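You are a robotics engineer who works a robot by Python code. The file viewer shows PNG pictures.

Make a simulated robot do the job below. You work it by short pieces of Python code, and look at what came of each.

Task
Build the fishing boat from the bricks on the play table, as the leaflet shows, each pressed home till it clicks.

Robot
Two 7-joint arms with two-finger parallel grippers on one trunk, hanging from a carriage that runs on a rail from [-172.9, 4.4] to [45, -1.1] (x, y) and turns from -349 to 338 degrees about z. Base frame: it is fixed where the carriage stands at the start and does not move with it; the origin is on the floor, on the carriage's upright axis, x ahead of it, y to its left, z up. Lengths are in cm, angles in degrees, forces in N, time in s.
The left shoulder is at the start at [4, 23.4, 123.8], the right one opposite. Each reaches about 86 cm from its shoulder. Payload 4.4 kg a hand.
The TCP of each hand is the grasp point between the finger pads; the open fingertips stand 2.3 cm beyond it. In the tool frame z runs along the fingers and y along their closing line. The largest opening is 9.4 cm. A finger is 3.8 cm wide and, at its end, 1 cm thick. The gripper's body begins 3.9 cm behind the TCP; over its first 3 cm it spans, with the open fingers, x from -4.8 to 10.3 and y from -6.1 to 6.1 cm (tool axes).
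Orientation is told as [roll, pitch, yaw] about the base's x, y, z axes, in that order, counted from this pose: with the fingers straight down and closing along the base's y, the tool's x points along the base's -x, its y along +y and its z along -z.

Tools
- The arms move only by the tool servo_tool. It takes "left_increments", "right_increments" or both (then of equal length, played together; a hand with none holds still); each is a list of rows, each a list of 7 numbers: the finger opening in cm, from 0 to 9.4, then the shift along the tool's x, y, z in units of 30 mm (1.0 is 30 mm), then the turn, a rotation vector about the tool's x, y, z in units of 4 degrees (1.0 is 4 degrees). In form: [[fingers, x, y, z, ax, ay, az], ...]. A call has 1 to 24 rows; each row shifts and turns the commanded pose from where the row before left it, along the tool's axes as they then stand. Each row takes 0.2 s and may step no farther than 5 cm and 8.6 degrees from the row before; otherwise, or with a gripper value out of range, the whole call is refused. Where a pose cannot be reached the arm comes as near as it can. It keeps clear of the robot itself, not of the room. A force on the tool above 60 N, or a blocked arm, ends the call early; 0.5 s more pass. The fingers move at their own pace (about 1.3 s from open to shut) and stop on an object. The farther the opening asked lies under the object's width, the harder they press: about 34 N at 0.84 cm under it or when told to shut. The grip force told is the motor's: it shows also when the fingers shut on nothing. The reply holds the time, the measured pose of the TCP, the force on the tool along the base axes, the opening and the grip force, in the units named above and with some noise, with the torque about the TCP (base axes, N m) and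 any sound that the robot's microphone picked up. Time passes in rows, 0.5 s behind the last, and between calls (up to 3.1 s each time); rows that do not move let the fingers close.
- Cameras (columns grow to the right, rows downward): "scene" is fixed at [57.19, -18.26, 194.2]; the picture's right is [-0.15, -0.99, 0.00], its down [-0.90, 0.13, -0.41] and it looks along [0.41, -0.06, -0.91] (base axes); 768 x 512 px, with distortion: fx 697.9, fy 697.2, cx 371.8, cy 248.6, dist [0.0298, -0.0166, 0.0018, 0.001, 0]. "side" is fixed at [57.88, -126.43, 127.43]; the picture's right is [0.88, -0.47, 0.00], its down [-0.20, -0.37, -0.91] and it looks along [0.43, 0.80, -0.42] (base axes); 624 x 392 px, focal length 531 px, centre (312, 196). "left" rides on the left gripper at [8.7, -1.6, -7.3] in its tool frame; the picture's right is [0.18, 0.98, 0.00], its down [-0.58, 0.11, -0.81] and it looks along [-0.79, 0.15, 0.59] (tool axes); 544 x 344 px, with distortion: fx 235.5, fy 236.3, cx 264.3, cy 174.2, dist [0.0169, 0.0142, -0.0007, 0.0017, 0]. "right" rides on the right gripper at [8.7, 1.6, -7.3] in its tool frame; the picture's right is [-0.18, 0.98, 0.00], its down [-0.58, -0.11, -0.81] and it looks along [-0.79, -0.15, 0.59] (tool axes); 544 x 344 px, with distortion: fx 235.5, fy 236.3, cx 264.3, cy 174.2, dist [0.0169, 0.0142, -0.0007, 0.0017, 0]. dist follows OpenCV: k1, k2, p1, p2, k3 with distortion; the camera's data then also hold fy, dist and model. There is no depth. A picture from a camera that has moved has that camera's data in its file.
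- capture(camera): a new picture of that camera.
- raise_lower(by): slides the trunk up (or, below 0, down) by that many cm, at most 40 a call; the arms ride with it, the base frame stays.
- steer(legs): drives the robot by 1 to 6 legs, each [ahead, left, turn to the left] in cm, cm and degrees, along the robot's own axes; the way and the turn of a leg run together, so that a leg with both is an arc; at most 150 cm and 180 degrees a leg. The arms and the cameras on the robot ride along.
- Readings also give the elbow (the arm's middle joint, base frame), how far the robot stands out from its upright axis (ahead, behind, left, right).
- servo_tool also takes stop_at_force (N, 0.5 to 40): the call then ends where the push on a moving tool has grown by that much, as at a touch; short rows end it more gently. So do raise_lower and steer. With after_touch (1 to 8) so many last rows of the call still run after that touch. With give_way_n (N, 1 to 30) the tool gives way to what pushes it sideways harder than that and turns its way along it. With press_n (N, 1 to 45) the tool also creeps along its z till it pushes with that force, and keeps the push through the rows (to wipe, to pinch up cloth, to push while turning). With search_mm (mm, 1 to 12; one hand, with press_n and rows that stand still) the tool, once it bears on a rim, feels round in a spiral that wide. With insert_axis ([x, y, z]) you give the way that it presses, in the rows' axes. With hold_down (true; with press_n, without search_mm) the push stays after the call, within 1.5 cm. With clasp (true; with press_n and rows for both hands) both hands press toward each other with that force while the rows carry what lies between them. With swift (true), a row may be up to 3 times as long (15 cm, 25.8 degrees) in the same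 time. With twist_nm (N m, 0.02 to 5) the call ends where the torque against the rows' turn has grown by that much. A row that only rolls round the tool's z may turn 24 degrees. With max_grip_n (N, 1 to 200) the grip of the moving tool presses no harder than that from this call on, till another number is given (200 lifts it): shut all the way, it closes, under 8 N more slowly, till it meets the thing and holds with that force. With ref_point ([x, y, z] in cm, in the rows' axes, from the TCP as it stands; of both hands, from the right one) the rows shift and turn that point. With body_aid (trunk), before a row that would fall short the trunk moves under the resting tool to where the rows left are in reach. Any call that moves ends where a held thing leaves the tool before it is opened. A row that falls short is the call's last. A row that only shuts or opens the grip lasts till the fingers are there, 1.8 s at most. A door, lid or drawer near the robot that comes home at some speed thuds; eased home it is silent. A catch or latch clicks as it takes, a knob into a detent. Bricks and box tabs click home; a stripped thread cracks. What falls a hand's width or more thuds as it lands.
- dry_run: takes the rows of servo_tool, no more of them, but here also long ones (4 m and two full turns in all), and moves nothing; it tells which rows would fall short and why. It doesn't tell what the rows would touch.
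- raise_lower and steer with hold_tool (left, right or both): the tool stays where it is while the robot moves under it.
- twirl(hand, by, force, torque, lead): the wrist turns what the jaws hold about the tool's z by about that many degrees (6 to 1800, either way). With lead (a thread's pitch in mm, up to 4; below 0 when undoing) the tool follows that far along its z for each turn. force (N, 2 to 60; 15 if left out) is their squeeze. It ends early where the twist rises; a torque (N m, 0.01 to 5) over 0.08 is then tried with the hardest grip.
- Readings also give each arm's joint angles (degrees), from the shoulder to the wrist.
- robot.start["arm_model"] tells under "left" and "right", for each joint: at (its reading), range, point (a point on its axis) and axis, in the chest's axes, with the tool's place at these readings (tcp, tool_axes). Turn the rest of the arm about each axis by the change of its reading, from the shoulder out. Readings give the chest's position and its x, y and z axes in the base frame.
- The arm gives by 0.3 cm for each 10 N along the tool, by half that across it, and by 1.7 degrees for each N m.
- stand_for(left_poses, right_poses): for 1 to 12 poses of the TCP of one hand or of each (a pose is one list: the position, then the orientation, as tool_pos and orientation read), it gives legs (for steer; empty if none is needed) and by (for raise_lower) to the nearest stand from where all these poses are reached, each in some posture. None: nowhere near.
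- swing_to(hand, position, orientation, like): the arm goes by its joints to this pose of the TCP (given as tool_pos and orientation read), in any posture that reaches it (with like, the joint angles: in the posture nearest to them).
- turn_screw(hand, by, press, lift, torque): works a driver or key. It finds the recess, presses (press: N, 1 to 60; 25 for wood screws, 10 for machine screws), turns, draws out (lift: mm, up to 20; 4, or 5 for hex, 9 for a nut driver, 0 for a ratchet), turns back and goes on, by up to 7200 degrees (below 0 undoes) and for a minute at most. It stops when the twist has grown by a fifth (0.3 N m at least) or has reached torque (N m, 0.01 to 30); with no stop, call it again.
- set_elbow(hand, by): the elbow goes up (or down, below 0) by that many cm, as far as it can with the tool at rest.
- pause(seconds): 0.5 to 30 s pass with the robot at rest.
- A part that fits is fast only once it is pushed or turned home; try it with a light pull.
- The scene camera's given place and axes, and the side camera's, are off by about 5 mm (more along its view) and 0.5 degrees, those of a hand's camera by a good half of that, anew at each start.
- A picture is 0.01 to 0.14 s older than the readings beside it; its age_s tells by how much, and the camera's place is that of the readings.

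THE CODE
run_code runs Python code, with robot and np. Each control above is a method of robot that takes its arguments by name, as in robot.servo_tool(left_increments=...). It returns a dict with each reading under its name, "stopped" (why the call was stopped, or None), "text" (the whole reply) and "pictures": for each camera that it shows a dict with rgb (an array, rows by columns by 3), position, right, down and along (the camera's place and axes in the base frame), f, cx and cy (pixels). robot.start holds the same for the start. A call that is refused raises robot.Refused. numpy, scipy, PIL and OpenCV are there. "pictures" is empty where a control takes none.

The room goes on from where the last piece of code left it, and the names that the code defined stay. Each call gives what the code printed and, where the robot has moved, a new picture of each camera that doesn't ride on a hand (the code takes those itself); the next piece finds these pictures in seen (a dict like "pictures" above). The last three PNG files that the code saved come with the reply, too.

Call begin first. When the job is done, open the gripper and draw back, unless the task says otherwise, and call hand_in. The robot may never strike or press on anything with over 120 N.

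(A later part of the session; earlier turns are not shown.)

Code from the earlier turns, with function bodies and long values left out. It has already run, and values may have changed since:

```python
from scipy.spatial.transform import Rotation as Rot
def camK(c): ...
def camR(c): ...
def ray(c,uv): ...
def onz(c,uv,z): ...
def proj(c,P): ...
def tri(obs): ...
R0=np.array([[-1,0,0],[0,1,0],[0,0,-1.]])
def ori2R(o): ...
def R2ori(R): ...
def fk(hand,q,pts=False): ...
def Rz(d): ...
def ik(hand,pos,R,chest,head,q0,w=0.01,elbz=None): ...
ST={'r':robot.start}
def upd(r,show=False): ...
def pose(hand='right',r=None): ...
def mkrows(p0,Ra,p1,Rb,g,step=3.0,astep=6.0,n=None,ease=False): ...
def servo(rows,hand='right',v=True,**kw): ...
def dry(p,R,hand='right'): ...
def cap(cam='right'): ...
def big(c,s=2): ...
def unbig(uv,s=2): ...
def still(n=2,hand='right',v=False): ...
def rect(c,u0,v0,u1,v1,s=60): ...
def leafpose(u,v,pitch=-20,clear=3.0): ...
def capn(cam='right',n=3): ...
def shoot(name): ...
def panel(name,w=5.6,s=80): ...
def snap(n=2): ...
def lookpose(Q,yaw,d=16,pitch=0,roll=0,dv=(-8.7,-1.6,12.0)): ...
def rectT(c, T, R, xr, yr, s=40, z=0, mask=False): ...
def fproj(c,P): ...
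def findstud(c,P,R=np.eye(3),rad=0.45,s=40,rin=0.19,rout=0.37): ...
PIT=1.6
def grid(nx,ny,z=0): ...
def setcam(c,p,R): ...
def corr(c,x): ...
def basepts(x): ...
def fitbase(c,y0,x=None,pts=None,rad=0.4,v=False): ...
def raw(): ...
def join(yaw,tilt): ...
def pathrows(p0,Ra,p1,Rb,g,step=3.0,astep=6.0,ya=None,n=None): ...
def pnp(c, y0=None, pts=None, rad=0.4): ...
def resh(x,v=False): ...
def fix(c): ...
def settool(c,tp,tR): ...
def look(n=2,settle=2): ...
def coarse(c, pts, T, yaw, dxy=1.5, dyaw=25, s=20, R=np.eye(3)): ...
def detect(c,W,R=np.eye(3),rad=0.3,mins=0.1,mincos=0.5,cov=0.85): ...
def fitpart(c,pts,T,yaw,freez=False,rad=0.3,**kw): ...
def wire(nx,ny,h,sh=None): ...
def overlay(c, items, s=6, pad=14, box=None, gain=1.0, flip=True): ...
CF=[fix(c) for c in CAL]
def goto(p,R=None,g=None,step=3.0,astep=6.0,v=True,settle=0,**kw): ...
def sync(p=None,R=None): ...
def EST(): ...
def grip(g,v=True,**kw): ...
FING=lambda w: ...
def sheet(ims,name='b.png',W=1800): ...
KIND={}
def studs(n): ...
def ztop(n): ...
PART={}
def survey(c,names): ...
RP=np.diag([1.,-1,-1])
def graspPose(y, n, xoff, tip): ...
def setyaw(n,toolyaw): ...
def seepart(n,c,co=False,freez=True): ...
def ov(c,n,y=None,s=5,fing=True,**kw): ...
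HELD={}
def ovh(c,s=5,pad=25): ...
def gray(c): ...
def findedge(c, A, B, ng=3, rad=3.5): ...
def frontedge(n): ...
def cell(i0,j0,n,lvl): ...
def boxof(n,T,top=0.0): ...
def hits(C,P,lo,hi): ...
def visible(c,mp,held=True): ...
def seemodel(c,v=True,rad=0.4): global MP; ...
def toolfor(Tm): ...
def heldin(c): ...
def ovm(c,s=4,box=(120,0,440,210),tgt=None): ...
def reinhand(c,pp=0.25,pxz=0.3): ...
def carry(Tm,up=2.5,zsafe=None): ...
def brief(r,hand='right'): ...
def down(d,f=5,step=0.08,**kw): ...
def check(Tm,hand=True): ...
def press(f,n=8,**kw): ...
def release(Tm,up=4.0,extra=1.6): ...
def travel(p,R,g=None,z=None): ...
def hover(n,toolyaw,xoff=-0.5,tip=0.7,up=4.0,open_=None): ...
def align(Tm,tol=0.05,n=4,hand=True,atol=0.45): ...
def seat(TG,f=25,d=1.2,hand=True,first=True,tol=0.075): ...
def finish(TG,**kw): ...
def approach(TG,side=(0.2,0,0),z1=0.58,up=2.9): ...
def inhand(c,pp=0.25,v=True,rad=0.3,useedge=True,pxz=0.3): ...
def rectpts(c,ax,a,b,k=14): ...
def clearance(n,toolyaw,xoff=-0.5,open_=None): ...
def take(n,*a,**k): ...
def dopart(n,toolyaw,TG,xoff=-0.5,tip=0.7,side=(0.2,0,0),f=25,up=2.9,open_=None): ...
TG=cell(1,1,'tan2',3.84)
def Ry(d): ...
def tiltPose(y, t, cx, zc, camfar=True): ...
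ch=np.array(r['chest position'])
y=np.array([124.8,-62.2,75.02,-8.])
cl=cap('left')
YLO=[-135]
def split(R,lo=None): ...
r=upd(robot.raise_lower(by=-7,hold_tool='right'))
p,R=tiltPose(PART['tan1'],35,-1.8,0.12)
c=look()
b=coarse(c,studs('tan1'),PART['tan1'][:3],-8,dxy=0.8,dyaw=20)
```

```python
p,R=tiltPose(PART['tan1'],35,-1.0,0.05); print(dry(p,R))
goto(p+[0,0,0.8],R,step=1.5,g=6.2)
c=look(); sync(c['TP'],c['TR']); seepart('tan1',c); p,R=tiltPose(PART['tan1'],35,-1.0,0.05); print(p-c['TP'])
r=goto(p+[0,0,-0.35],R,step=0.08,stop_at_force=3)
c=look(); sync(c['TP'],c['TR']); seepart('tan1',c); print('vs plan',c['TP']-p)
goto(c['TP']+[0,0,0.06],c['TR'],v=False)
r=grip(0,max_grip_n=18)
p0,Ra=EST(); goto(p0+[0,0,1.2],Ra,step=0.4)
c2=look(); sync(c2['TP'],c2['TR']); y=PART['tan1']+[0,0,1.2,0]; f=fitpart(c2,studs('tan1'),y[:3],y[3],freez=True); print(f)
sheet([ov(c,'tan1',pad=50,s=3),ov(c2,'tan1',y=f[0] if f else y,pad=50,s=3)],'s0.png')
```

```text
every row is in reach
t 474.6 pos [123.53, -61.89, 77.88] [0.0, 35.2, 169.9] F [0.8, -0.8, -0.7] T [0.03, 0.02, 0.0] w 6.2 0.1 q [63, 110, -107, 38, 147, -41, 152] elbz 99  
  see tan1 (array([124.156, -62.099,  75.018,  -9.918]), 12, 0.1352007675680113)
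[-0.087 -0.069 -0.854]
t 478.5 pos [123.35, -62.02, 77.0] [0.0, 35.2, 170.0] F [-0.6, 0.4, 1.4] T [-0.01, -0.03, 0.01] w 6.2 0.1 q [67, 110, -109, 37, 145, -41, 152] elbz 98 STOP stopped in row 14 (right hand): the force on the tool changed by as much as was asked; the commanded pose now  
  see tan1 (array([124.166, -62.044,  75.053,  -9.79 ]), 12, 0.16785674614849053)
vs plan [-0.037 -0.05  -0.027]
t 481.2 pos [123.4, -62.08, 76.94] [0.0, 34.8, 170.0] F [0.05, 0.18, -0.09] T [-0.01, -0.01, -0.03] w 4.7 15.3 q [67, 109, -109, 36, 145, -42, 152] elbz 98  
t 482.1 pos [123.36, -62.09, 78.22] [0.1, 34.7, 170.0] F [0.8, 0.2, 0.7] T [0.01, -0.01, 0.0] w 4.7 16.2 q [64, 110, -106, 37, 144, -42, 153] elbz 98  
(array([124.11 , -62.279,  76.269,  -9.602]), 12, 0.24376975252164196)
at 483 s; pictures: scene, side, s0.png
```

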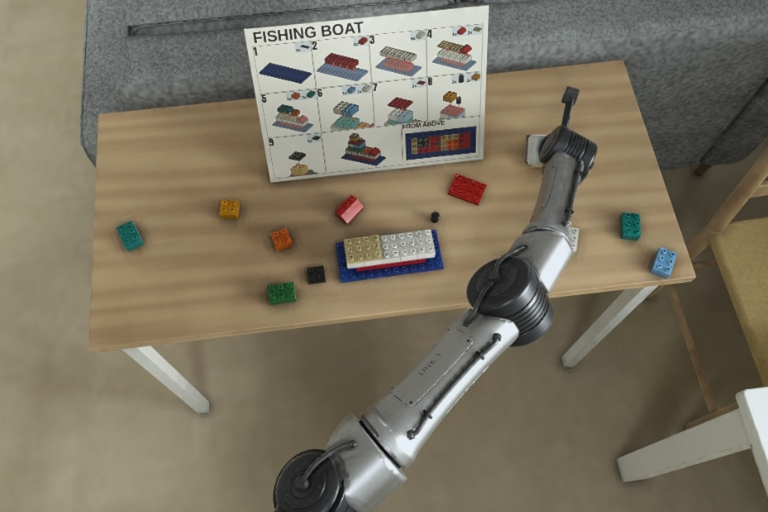

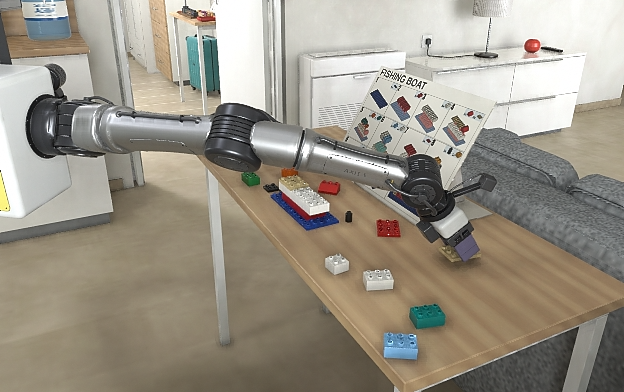

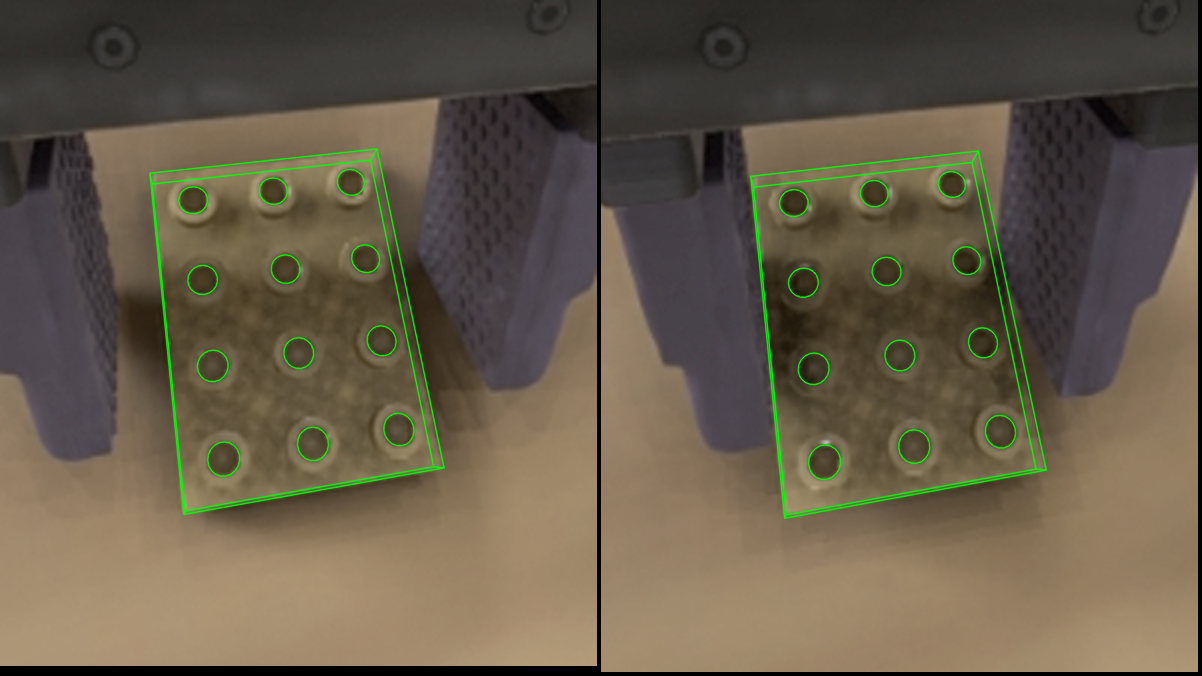

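```python
def setdown(n,y_now,c,xy,dyaw=0,w=None):
    # y_now: pose of the held part as seen in picture c; moves it to xy, turned by dyaw, and stands it on the table
    rel=c['TP']-y_now[:3]; Rn=Rz(dyaw)@c['TR']
    p=np.r_[xy,ztop(n)]+Rz(dyaw)@rel
    goto(p+[0,0,y_now[2]-ztop(n)],Rn,step=1.5,astep=4,settle=1)
    goto(p+[0,0,0.4],Rn,step=0.5,v=False,settle=1)
    r=goto(p+[0,0,-0.35],Rn,step=0.08,stop_at_force=2.5)
    grip(KIND[n][1]*PIT+1.4,v=False,max_grip_n=200); sync()
    PART[n]=np.r_[xy,ztop(n),y_now[3]+dyaw]
    p0,Ra=EST(); goto(p0+[0,0,5],Ra,step=1.5)
    c=look(); sync(c['TP'],c['TR']); seepart(n,c,co=True); return c
c=setdown('tan1',f[0],c2,[114.8,-56.5])
a=ov(c,'tan1',pad=60,s=3)
p0,Ra=EST(); goto([112,-55,86],join(-120,np.zeros(3))); YLO[0]=-135
r=upd(robot.raise_lower(by=5,hold_tool='right')); brief(r); sync()
clearance('tan1',-10,0,6.4)
c=hover('tan1',-10,0,0.15,open_=6.4)
sheet([a,ov(c,'tan1',pad=60,s=3)],'s0.png')
```

```text
t 484.6 pos [113.91, -56.45, 78.24] [0.1, 34.8, 170.0] F [-0.2, -1.1, -0.2] T [0.01, 0.01, -0.01] w 4.7 15.6 q [49, 130, -102, 80, 138, -21, 168] elbz 108  
t 487.5 pos [114.22, -56.43, 76.86] [0.0, 34.7, 170.0] F [0.2, 0.3, 0.1] T [-0.03, 0.01, -0.01] w 4.7 16.0 q [50, 129, -104, 80, 138, -20, 168] elbz 108 STOP stopped in row 9 (right hand): the force on the tool changed by as much as was asked; the commanded pose now l 
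t 490.1 pos [114.02, -56.55, 82.11] [0.1, 34.8, 170.0] F [-0.4, 0.5, 0.1] T [-0.03, 0.0, 0.04] w 6.21 0.0 q [46, 133, -98, 80, 138, -25, 169] elbz 110  
  see tan1 (array([114.923, -56.552,  75.04 ,  -9.83 ]), 12, 0.06004604370451199)
t 493.8 pos [111.96, -54.95, 85.75] [0.2, 0.0, -119.8] F [0.4, -0.9, 0.4] T [0.02, 0.02, -0.02] w 6.21 0.1 q [46, 125, -84, 62, 127, -76, 104] elbz 108  
t 495.3 pos [111.95, -54.97, 85.75] [0.3, 0.0, -119.9] F [0.4, -0.6, 0.1] T [0.04, -0.03, 0.0] w 6.21 0.1 q [49, 123, -90, 64, 128, -70, 104] elbz 112  
clearance tan1 -10 {'redplate': 2.85}
t 499.6 pos [114.94, -56.64, 85.01] [0.1, -0.1, -9.8] F [-0.5, -0.1, 0.3] T [-0.06, -0.04, 0.0] w 6.4 0.0 q [65, 116, -89, 50, 113, -80, -7] elbz 106  
  see tan1 (array([114.956, -56.425,  75.028, 170.053]), 12, 0.05739485623487481)
at 501 s; pictures: scene, side, s0.png
```

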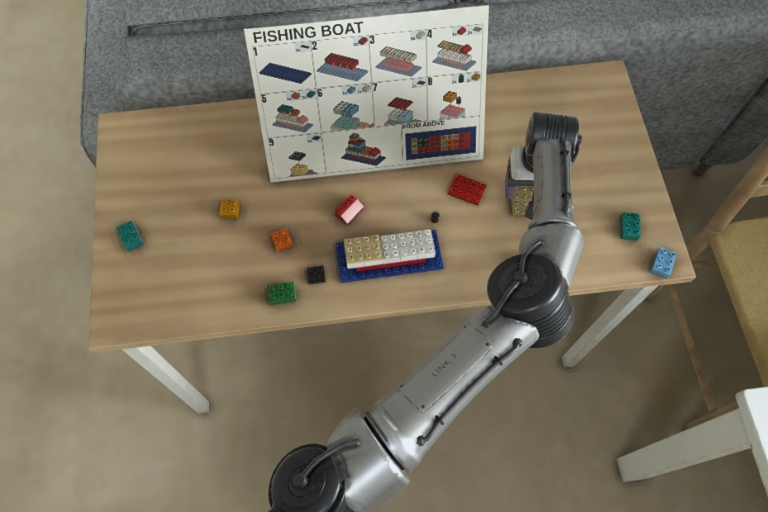

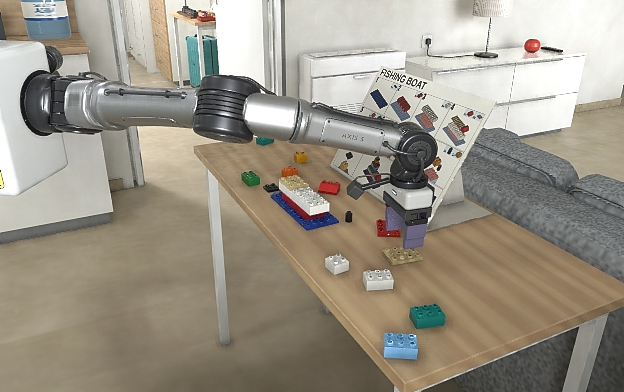

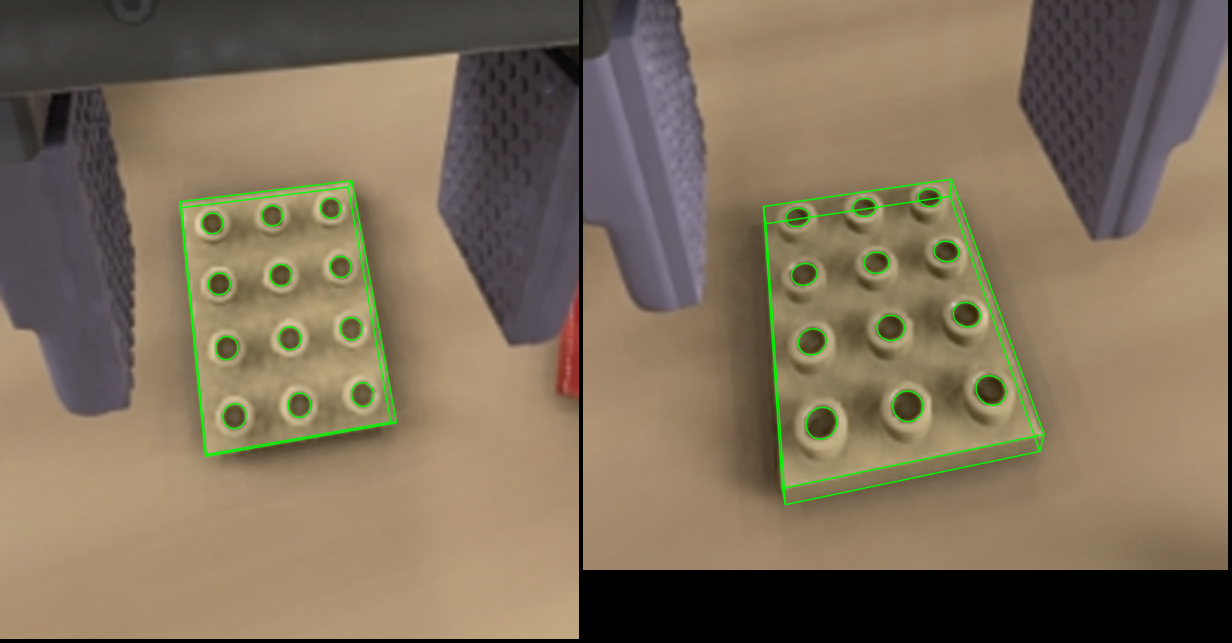

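```python
c1,c2=take('tan1',0,0.13); HELD['z0']+=0.07
sheet([ovh(c2,3,30)],'s0.png')
TG=cell(5,1,'tan1',3.84)
if abs(c2['w']-4.64)<0.1:
    c=approach(TG,side=(0.2,0,0),up=1.8,z1=0.52)
    if c is None: c=check(TG); sheet([ovm(c,tgt=('tan1',TG),s=3)],'s1.png')
    else: ok=finish(TG,f=35)
```

```text
err [ 0.019 -0.078 -0.382] [-0.126  0.093 -0.337] (12, 0.21153877522516668)
  err [0.01  0.049 0.034] [-0.051  0.104 -0.409] (12, 0.25637205044489664)
t 505.8 pos [114.97, -56.53, 76.49] [0.1, -0.1, -9.6] F [0.07, 0.25, -0.12] T [-0.01, 0.04, 0.0] w 4.66 34.0 q [73, 112, -107, 49, 118, -71, -9] elbz 102  
  before [0.    0.049 1.416] 0.09 z0 1.383
  inhand tan1 t [-0.019  0.035  1.394] rot [-0.108 -0.368 -0.431] n 12 rms px 0.27 edge [ 0.1  0.  -0.1]
  width 4.66
t 512.3 pos [107.28, -30.9, 85.07] [0.0, -0.2, 89.7] F [0.2, 0.5, -0.1] T [-0.03, -0.02, -0.01] w 4.66 33.4 q [65, 126, -79, 110, 101, -77, -55] elbz 108  
  inhand tan1 t [-0.012  0.065  1.417] rot [-0.045 -0.225  0.07 ] n 12 rms px 0.25 edge [0.1 0.2 0.3]
  off [-0.071  0.01   0.004] ang [-0.087 -0.332 -0.189]
  off [-0.033  0.1    0.013] ang [0.037 0.234 0.274]
t 515.8 pos [107.2, -31.09, 81.61] [0.1, -0.3, 89.6] F [0.5, 1.1, -0.6] T [-0.04, -0.04, -0.01] w 4.66 33.4 q [65, 124, -84, 109, 99, -71, -54] elbz 108  
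  off [ 0.383 -0.05   0.118] ang [-0.008  0.148 -0.501]
  off [-0.045 -0.004 -0.016] ang [-0.114 -0.327  0.286]
t 519.1 pos [107.43, -30.6, 81.3] [0.1, 0.2, 90.0] F [-0.5, 0.2, 0.4] T [0.03, -0.01, -0.01] w 4.66 33.9 q [65, 124, -84, 110, 98, -71, -54] elbz 108 STOP stopped in row 6 (right hand): the force on the tool changed by as much as was asked; the commanded pose now l 
  model (array([107.242, -29.055,  75.019, -90.018]), 8, 0.18278813216264292) of 17
  inhand tan1 t [-0.014  0.066  1.419] rot [-0.019 -0.187  0.046] n 12 rms px 0.24 edge [0.1 0.2 0.3]
  off [-0.029  0.005  0.319] ang [-0.095 -0.401  0.005]
t 521.0 pos [107.29, -30.76, 80.94] [0.1, 0.0, 90.1] F [-7.06, 2.05, 27.26] T [0.05, 0.28, 0.03] w 4.66 33.8 q [65, 124, -85, 110, 98, -70, -54] elbz 108  ['heard: click']
  model (array([107.323, -29.075,  75.056, -89.825]), 9, 0.1504593662895243) of 18
  inhand tan1 t [0.056 0.081 1.361] rot [-0.031 -0.193  0.001] n 12 rms px 0.35 edge [-2.5 -2.7 -2.1]
  off [0.043 0.002 0.012] ang [-0.168 -0.126 -0.084]
OK
  still pushing [-5.93, 1.66, 27.62]
t 524.8 pos [107.3, -30.67, 84.69] [0.0, 0.1, 90.1] F [0.0, -0.3, -0.5] T [0.0, -0.02, 0.04] w 6.38 0.0 q [64, 125, -79, 110, 101, -75, -55] elbz 109  
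  model (array([107.272, -29.033,  75.087, -89.838]), 36, 0.09842857050664203) of 46
  placed tan1 error [0.003 0.    0.005] 0.04 (12, 0.057019052528781713)
at 525 s; pictures: scene, side, s0.png, s1.png
```

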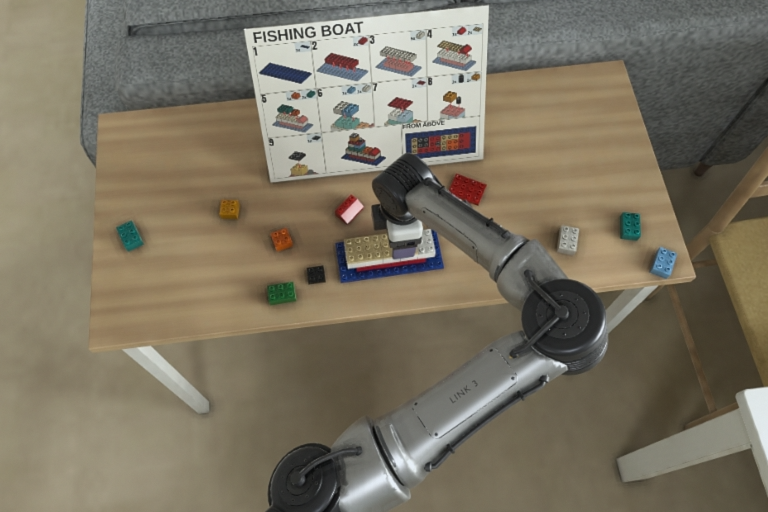

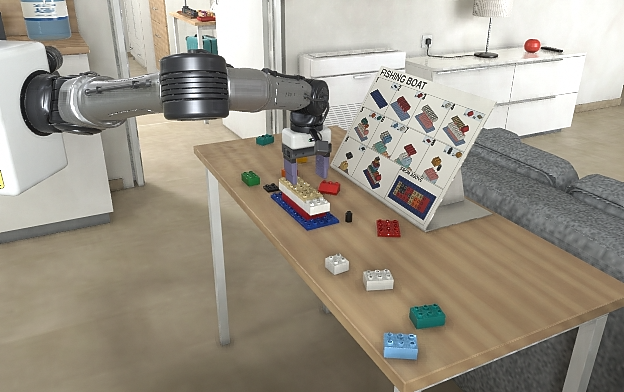

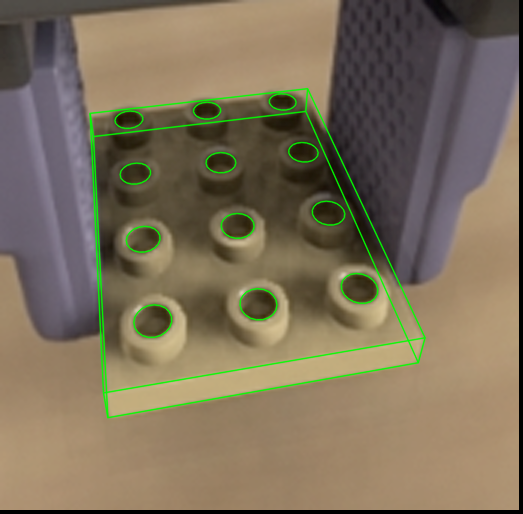

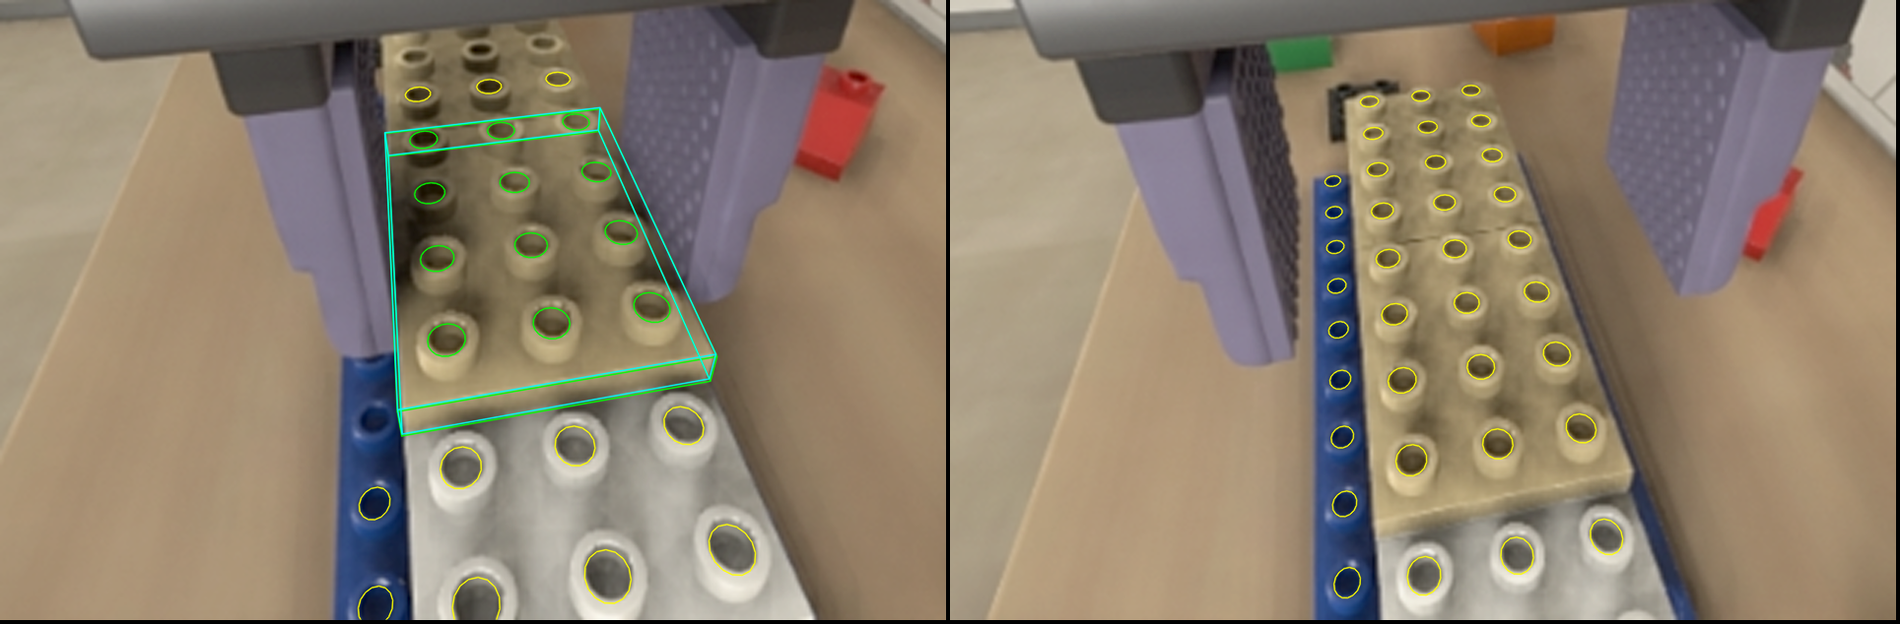

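```python
for k in (0,7):
    c=CF[k]; c.pop('g2',None)
    b=coarse(c,studs('slope'),PART['slope'][:3],-135,dxy=1.0,dyaw=25); f=fitpart(c,studs('slope'),b[1],b[2]); print(b,f)
PART['slope']=f[0]
clearance('slope',45,0.5,6.2)
c=hover('slope',45,0.5,0.85,open_=6.2); a=ov(c,'slope',pad=40,s=4)
sheet([a],'s0.png')
```

```text
(np.float32(0.9585388), array([117.622, -22.989,  76.3  ]), np.float64(-137.5)) (array([ 117.596,  -22.998,   76.3  , -138.319]), 3, 0.09611726613103637)
(np.float32(0.41560552), array([116.822, -23.189,  76.3  ]), np.float64(-134.5)) None
Traceback (most recent call last):
  File "code50", line 5, in <module>
    PART['slope']=f[0]
                  ~^^^
TypeError: 'NoneType' object is not subscriptable
at 525 s; pictures: none, as the robot has not moved
```

```python
PART['slope']=np.array([117.596,-22.998,76.3,-138.3])
clearance('slope',45,0.5,6.2)
c=hover('slope',45,0.5,0.85,open_=6.2); a=ov(c,'slope',pad=40,s=4)
y=PART['slope']; R=Rz(y[3]); A,B=frontedge('slope'); print([(round(e[3]),round(e[4],2)) for e in findedge(c,R@A+y[:3],R@B+y[:3])])
sheet([a],'s0.png')
```

```text
clearance slope 42 {'base': 2.31}
t 528.1 pos [117.92, -22.53, 85.11] [0.1, 0.1, 41.4] F [1.0, 1.4, 0.0] T [0.01, -0.03, 0.02] w 6.16 0.0 q [58, 105, -65, 91, 98, -84, -3] elbz 105  
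  see slope (array([117.691, -22.98 ,  76.3  , 221.443]), 3, 0.06100585538307627)
[(17, -0.3), (20, -0.3), (21, -0.2)]
at 530 s; pictures: scene, side, s0.png
```

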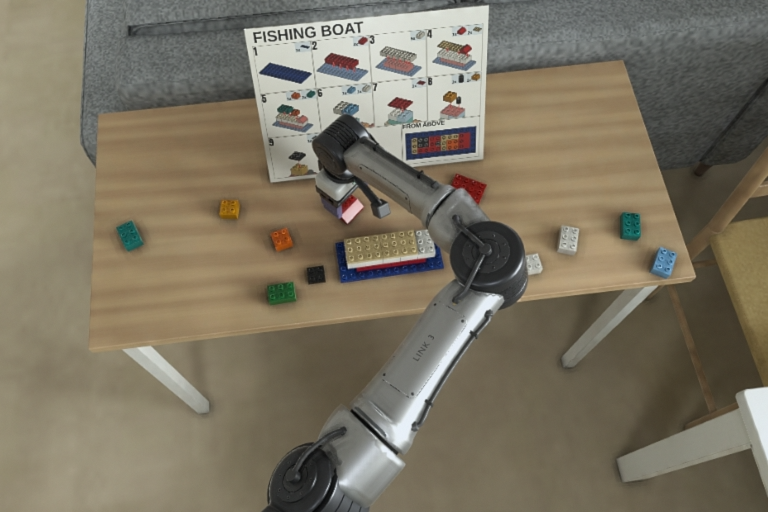

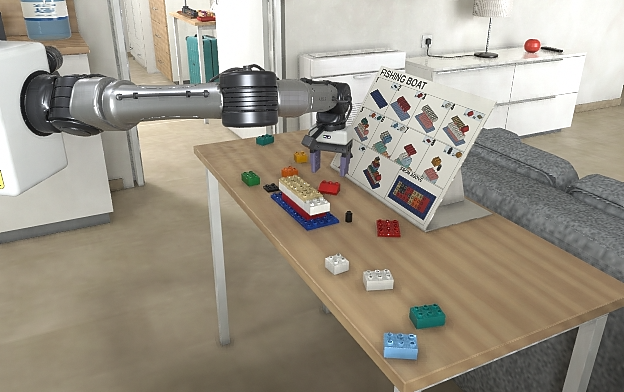

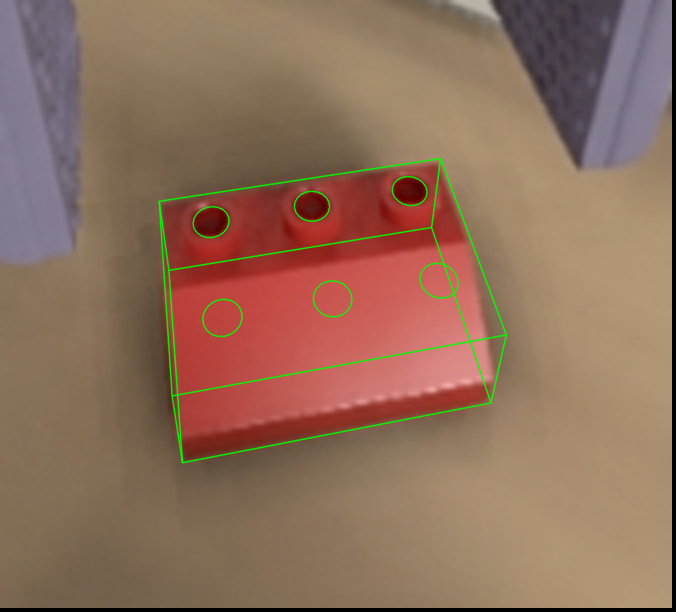

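```python
c1,c2=take('slope',0.5,0.87)
sheet([ovh(c2,3,30)],'s0.png')
TG=cell(9,1,'slope',3.84)
if abs(c2['w']-4.64)<0.1:
    c=approach(TG,side=(0.2,0,0),up=1.8,z1=0.52)
    if c is None: c=check(TG); sheet([ovm(c,tgt=('slope',TG),s=3)],'s1.png')
    else: ok=finish(TG,f=24)
```

```text
err [ 0.047  0.017 -0.137] [ 0.019  0.052 -0.077] (3, 0.06439583121400135)
  err [-0.149 -0.021  0.059] [ 0.066 -0.084 -0.021] (3, 0.19838539802892713)
  err [ 0.144  0.098 -0.125] [ 0.054 -0.049 -0.078] (3, 0.04885024816351395)
  err [-0.038 -0.104  0.04 ] [-0.04   0.013 -0.208] (3, 0.13544154241813805)
t 536.5 pos [118.03, -22.57, 77.21] [0.0, 0.0, 41.5] F [-0.06, 0.03, 0.06] T [0.05, 0.0, 0.0] w 4.65 33.8 q [54, 103, -73, 90, 98, -71, -3] elbz 103  
  before [ 0.597 -0.051  0.87 ] 0.04 z0 0.83
  inhand slope t [0.596 0.036 0.842] rot [ 0.029  0.044 -0.101] n 3 rms px 0.18 edge [0.1 0.  0. ]
  width 4.65
t 541.2 pos [107.09, -34.9, 85.08] [0.0, -0.2, 90.4] F [0.2, 0.3, 0.1] T [-0.03, -0.03, 0.01] w 4.65 33.9 q [66, 128, -82, 106, 102, -75, -62] elbz 109  
  inhand slope t [0.637 0.059 0.796] rot [-0.088  0.062  0.075] n 3 rms px 0.3 edge [-0.  -0.   0.1]
  off [ 0.082 -0.197  0.073] ang [0.107 0.112 0.148]
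  off [ 0.006  0.015 -0.033] ang [0.106 0.096 0.093]
t 544.8 pos [107.37, -34.96, 82.14] [-0.2, -0.3, 90.3] F [-0.5, -0.2, 0.5] T [0.02, 0.03, 0.03] w 4.65 34.0 q [66, 127, -86, 105, 100, -72, -62] elbz 108  
  off [ 0.139  0.099 -0.012] ang [0.175 0.155 0.109]
  off [ 0.027  0.01  -0.009] ang [0.104 0.094 0.148]
t 548.0 pos [107.31, -34.97, 81.99] [-0.2, -0.2, 90.2] F [0.2, 0.0, -0.7] T [0.0, 0.0, -0.01] w 4.65 33.9 q [66, 127, -86, 106, 100, -71, -62] elbz 108 STOP stopped in row 6 (right hand): the force on the tool changed by as much as was asked; the commanded pose now l 
  model (array([107.273, -29.145,  75.101, -89.889]), 14, 0.12528674337759826) of 14
  inhand slope t [0.702 0.068 0.77 ] rot [-0.113  0.139  0.264] n 3 rms px 0.42 edge [-2.5]
  off [ 0.068 -0.001  0.385] ang [0.16  0.077 0.081]
t 549.8 pos [107.34, -34.93, 81.75] [0.1, -0.1, 90.2] F [-5.4, 2.25, 18.69] T [-0.04, 0.26, -0.05] w 4.65 34.1 q [66, 127, -87, 106, 100, -71, -62] elbz 108  ['heard: click']
  model (array([107.226, -29.034,  75.106, -89.911]), 13, 0.11370172236924786) of 13
  inhand slope t [0.627 0.058 0.803] rot [-0.071  0.045  0.047] n 3 rms px 0.32 edge [0.  0.1 0.1]
  off [0.002 0.033 0.014] ang [-0.086  0.14   0.136]
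OK
  still pushing [-6.18, 2.5, 23.35]
t 553.9 pos [107.21, -34.83, 85.27] [-0.1, -0.1, 90.2] F [-0.3, 0.2, 0.6] T [-0.03, -0.01, -0.02] w 6.43 0.0 q [64, 128, -81, 106, 102, -75, -62] elbz 109  
  !! off command [-0.09  0.1  -0.5 ] [ 0.1 -0.1 -0. ]
  model (array([107.203, -29.119,  75.001, -89.767]), 32, 0.13916713769869035) of 37
  placed slope error [-0.015  0.01  -0.   ] 0.04 (3, 0.04211047047322681)
at 554 s; pictures: scene, side, s0.png, s1.png
```

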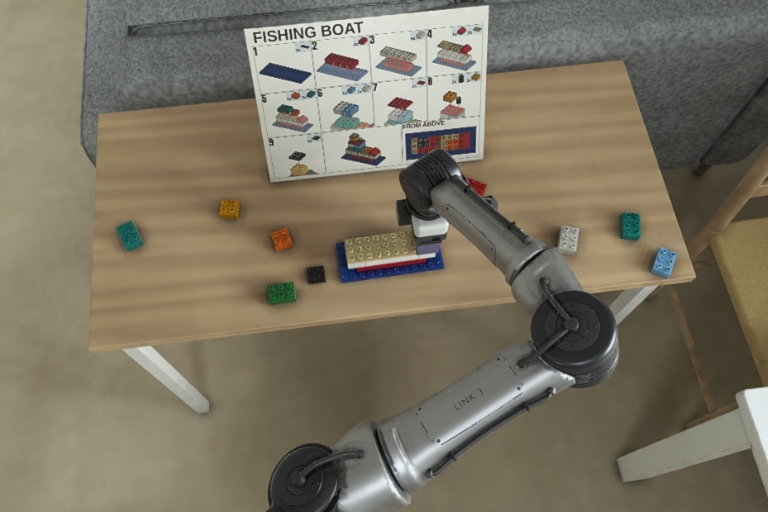

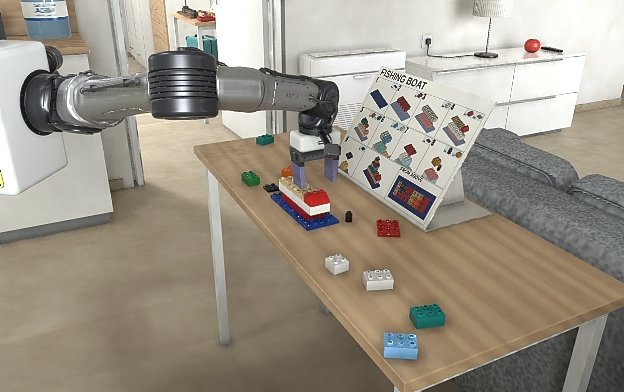

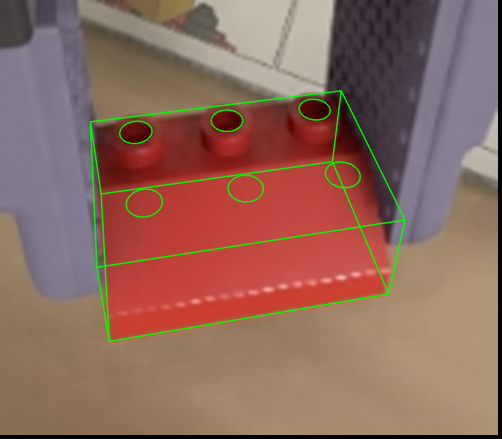

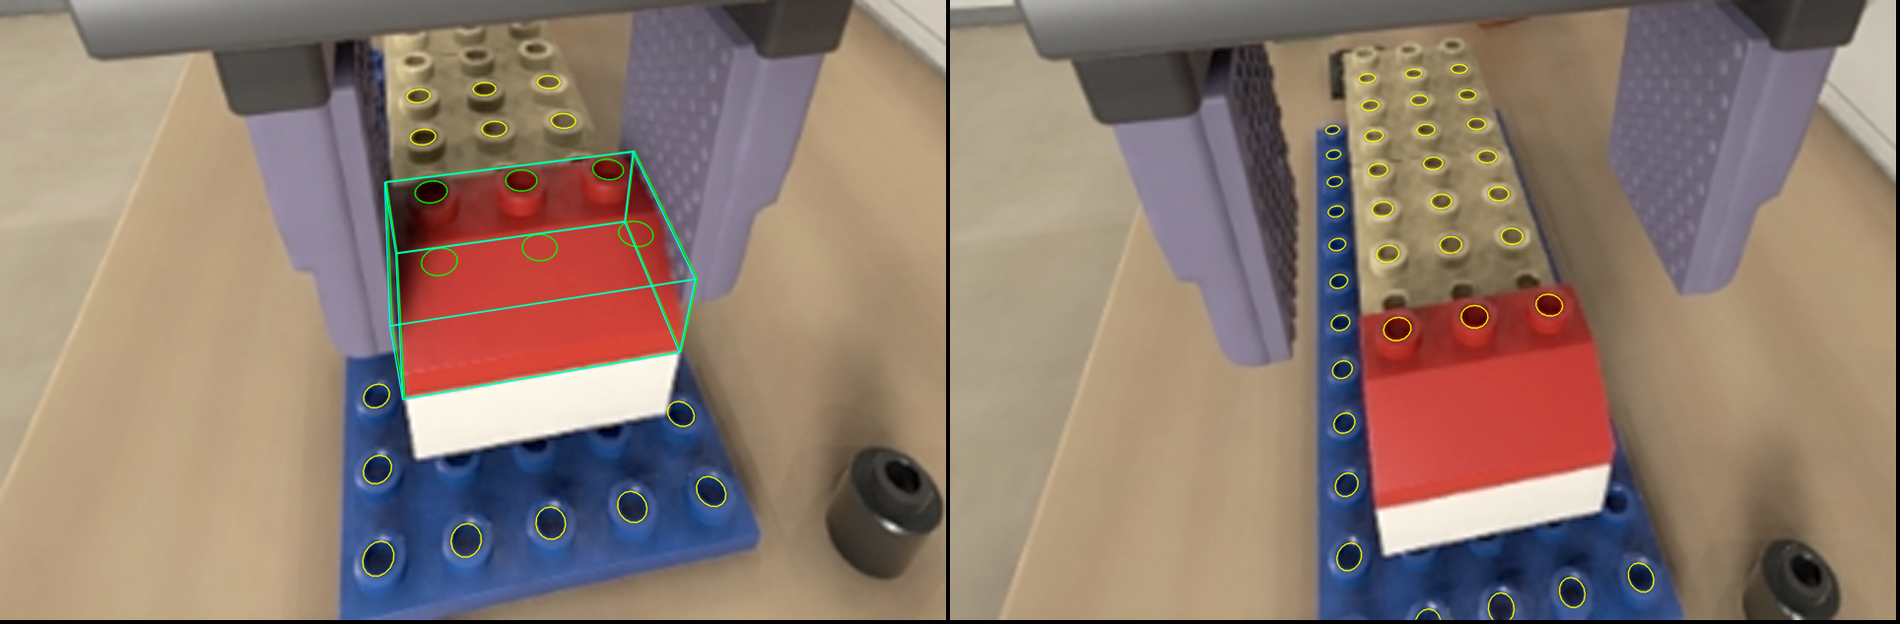

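```python
_findedge=findedge
EDG=[3.5]
def findedge(c,A,B,ng=3,rad=3.5): return [e for e in _findedge(c,A,B,ng,rad) if abs(e[4])<EDG[0]]
def check(Tm,hand=True):
    c=look(settle=0); sync(c['TP'],c['TR']); seemodel(c)
    if hand:
        EDG[0]=1.3; reinhand(c); EDG[0]=3.5
    T,a=heldin(c); print('  off',T-Tm,'ang',a); return c
TG=cell(2,1,'teal1',4.48)
ok=dopart('teal1',110,TG,xoff=0.0,side=(0,0,0),up=1.8)
```

```text
clearance teal1 111 {}
t 559.4 pos [118.32, 17.95, 86.42] [0.2, -0.1, 110.6] F [0.6, -0.5, 0.9] T [-0.01, 0.01, -0.01] w 6.82 0.0 q [76, 49, -58, 68, 73, -106, -45] elbz 95  
  see teal1 (array([118.244,  18.365,  76.411, 290.543]), 6, 0.07712742929439241)
  err [-0.002  0.173 -0.411] [-0.053 -0.139 -0.068] (6, 0.16235514471134077)
  err [ 0.087 -0.112 -0.053] [ 0.045  0.356 -0.038] (6, 0.309998823900677)
  err [ 0.052  0.001 -0.054] [ 0.001 -0.151 -0.015] (6, 0.23013589573275955)
t 566.6 pos [118.14, 18.26, 77.08] [0.1, 0.0, 110.6] F [-0.13, -0.18, 0.4] T [0.02, 0.02, -0.04] w 4.61 34.1 q [68, 49, -60, 68, 72, -96, -46] elbz 91  
  before [ 0.018 -0.051  0.794] 0.05 z0 0.727
  inhand teal1 t [0.052 0.057 0.732] rot [-0.048 -0.08  -0.045] n 6 rms px 0.33 edge [-0.3 -0.1 -0. ]
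  width 4.61
t 572.8 pos [106.9, -24.27, 86.31] [-0.1, -0.1, 90.2] F [-0.2, -0.1, -0.3] T [0.01, -0.01, 0.01] w 4.61 33.6 q [60, 121, -71, 115, 101, -77, -44] elbz 109  
  inhand teal1 t [0.114 0.076 0.695] rot [-0.084 -0.146  0.031] n 6 rms px 0.32 edge [-0.1 -0.   0.2]
  off [ 0.057 -0.345  0.094] ang [ 0.06  -0.035 -0.165]
  off [ 0.001  0.105 -0.022] ang [ 0.016 -0.062 -0.23 ]
t 576.4 pos [107.54, -24.14, 82.91] [0.0, 0.0, 90.1] F [0.0, 0.1, 0.2] T [0.03, -0.04, 0.02] w 4.61 34.1 q [60, 119, -76, 114, 98, -73, -44] elbz 108  
  off [-0.092  0.101  0.136] ang [ 0.041 -0.007 -0.133]
  off [-0.01  -0.011  0.032] ang [-0.003 -0.044 -0.125]
t 579.4 pos [107.34, -24.27, 82.47] [0.0, 0.0, 90.2] F [0.0, 0.3, 0.8] T [-0.02, 0.01, -0.02] w 4.61 33.8 q [59, 119, -76, 114, 98, -72, -44] elbz 108 STOP stopped in row 5 (right hand): the force on the tool changed by as much as was asked; the commanded pose now l 
  model (array([107.248, -29.106,  75.053, -89.65 ]), 9, 0.1923409273756075) of 25
  inhand teal1 t [0.11  0.074 0.7  ] rot [-0.056 -0.139  0.016] n 6 rms px 0.26 edge [-0.   0.1  0.2]
  off [0.004 0.001 0.366] ang [ 0.037 -0.032 -0.203]
t 581.1 pos [107.29, -24.33, 82.25] [0.1, -0.2, 89.9] F [-5.75, 1.0, 19.41] T [0.02, 0.25, 0.02] w 4.61 34.0 q [59, 119, -76, 114, 98, -72, -44] elbz 108  ['heard: click']
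  model (array([107.275, -29.143,  75.105, -89.787]), 9, 0.22013871078019503) of 25
  inhand teal1 t [0.117 0.079 0.695] rot [-0.058 -0.093  0.04 ] n 6 rms px 0.3 edge []
  off [0.01  0.013 0.014] ang [-0.123  0.119 -0.255]
OK
  still pushing [-7.27, 1.05, 26.29]
t 584.6 pos [107.45, -24.3, 85.88] [0.1, 0.4, 90.4] F [-0.4, 0.0, -0.4] T [-0.02, -0.01, 0.0] w 6.42 0.0 q [59, 120, -70, 114, 101, -77, -45] elbz 109  
  model (array([107.319, -29.254,  75.114, -89.668]), 12, 0.15042274278770987) of 31
  placed teal1 error [-0.028  0.007 -0.032] 0.08 (6, 0.06110662530653068)
at 585 s; pictures: scene, side, s0.png, s1.png
```

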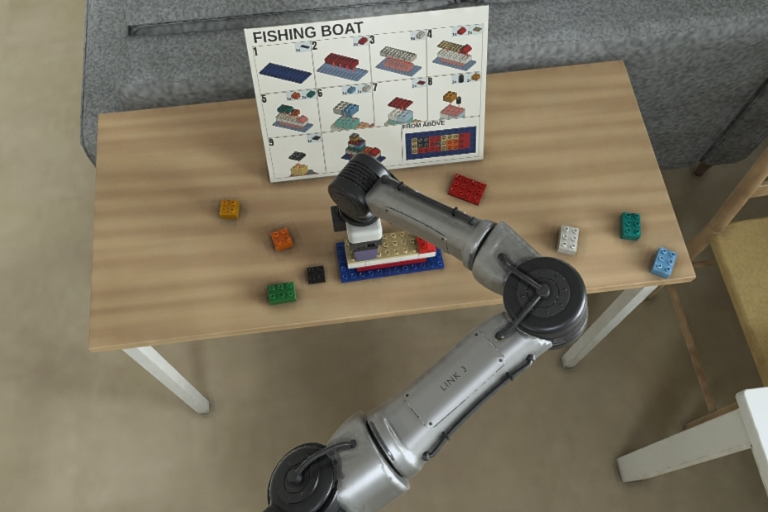

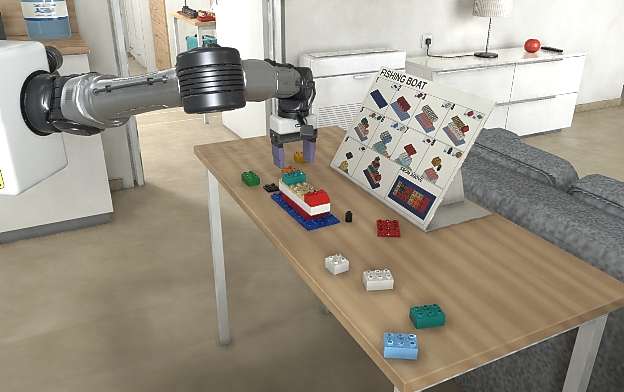

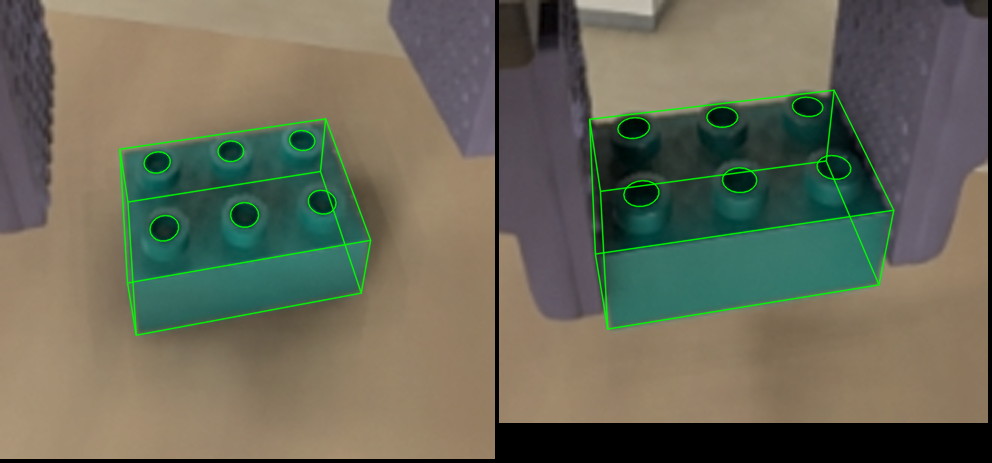

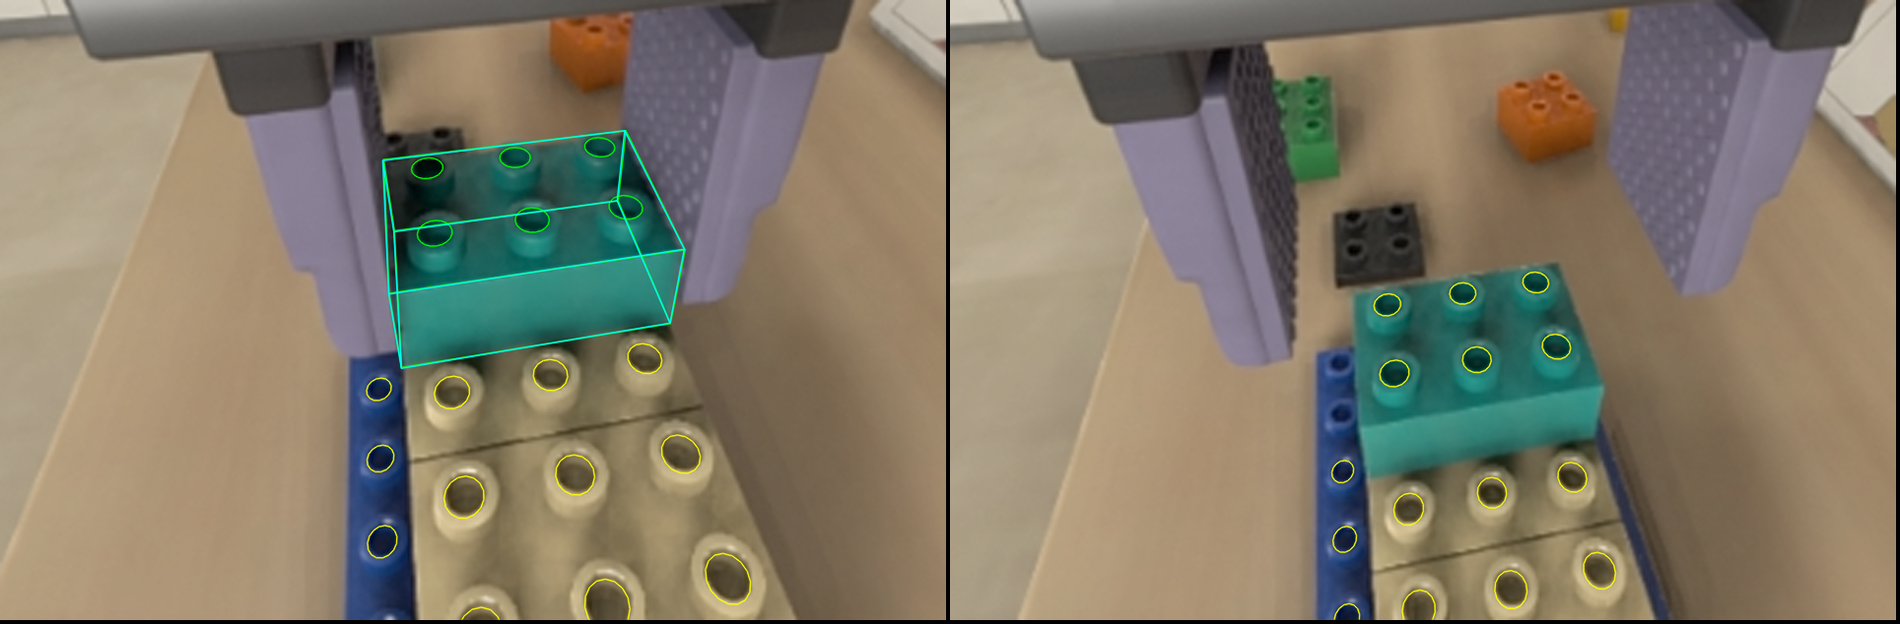

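```python
TG=cell(7,1,'orange',4.48); print(TG)
ok=dopart('orange',103,TG,xoff=0.62,tip=0.72,side=(-0.22,0,0),up=2.5,f=22)
```

```text
[ 3.2 -0.8  6.4]
clearance orange 103 {}
t 587.9 pos [113.38, -9.26, 87.2] [0.3, -0.3, 103.0] F [0.5, -0.3, 0.5] T [-0.04, -0.03, 0.0] w 5.25 0.0 q [55, 95, -52, 104, 94, -93, -42] elbz 102  
  see orange (array([113.177,  -9.682,  76.351, 283.11 ]), 4, 0.06368645620720936)
  err [-0.124 -0.008 -0.347] [0.331 0.18  0.184] (4, 0.13827892586274568)
  err [ 0.092  0.061 -0.074] [0.232 0.128 0.159] (4, 0.2955434509404128)
t 594.0 pos [113.06, -9.14, 77.17] [0.0, 0.3, 102.9] F [0.37, -0.16, 0.43] T [0.04, 0.04, 0.0] w 3.04 33.7 q [47, 94, -60, 104, 89, -77, -41] elbz 101  
  before [ 0.578 -0.104  0.837] -0.26 z0 0.792
  inhand orange t [0.608 0.064 0.789] rot [-0.03  -0.34   0.107] n 4 rms px 0.52 edge [-0.1 -0.1 -0. ]
  width 3.04
t 598.8 pos [106.59, -31.78, 87.01] [-0.3, 0.1, 90.6] F [-0.2, -0.3, 0.3] T [0.0, 0.0, 0.02] w 3.04 34.3 q [61, 128, -76, 110, 104, -75, -57] elbz 111  
  inhand orange t [0.644 0.071 0.754] rot [-0.044 -0.414  0.118] n 4 rms px 0.37 edge [ 0.1 -0.   0.1]
  off [ 0.131  0.004 -0.082] ang [ 0.198  0.039 -0.097]
  off [ 0.13  -0.006  0.009] ang [0.235 0.121 0.034]
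t 603.1 pos [106.47, -31.68, 82.88] [-0.2, 0.2, 90.7] F [0.3, 0.3, -0.2] T [0.01, -0.01, -0.04] w 3.04 34.6 q [61, 127, -81, 111, 101, -70, -56] elbz 109  
  off [-0.169 -0.08   0.214] ang [ 0.215  0.012 -0.074]
  off [-0.055  0.002  0.   ] ang [0.268 0.103 0.001]
  off [ 0.025 -0.011 -0.008] ang [0.219 0.073 0.094]
t 607.2 pos [106.59, -31.69, 82.54] [-0.2, 0.2, 90.7] F [0.2, 1.2, -0.3] T [-0.05, 0.01, 0.01] w 3.04 34.1 q [61, 126, -82, 110, 101, -70, -56] elbz 109 STOP stopped in row 6 (right hand): the force on the tool changed by as much as was asked; the commanded pose now l 
  model (array([107.279, -29.036,  75.074, -89.35 ]), 7, 0.14749188742478328) of 13
  inhand orange t [0.654 0.072 0.749] rot [-0.037 -0.349  0.117] n 4 rms px 0.36 edge []
  off [0.003 0.004 0.301] ang [ 0.194  0.05  -0.118]
t 609.0 pos [106.62, -31.71, 82.27] [-0.2, 0.2, 90.4] F [-4.83, 1.76, 17.6] T [-0.04, 0.16, -0.01] w 3.04 33.5 q [61, 126, -82, 110, 100, -69, -56] elbz 110  ['heard: click']
  model (array([107.276, -29.077,  75.121, -89.507]), 7, 0.14209247628193208) of 13
  inhand orange t [0.659 0.074 0.747] rot [ 0.014 -0.296 -0.074] n 4 rms px 0.34 edge [-0.7  0.5]
  off [ 0.004  0.008 -0.021] ang [ 0.145  0.077 -0.126]
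OK
  still pushing [-6.14, 2.16, 21.57]
t 612.9 pos [106.5, -31.74, 86.19] [0.2, 0.0, 90.4] F [0.1, 0.4, 0.0] T [0.0, 0.02, -0.03] w 4.86 0.0 q [60, 128, -76, 110, 104, -75, -57] elbz 111  
  model (array([107.181, -29.103,  75.063, -89.425]), 28, 0.14030846038367342) of 35
  placed orange error [ 0.026 -0.001  0.046] -0.05 (4, 0.05252936009824746)
at 613 s; pictures: scene, side, s0.png, s1.png
```

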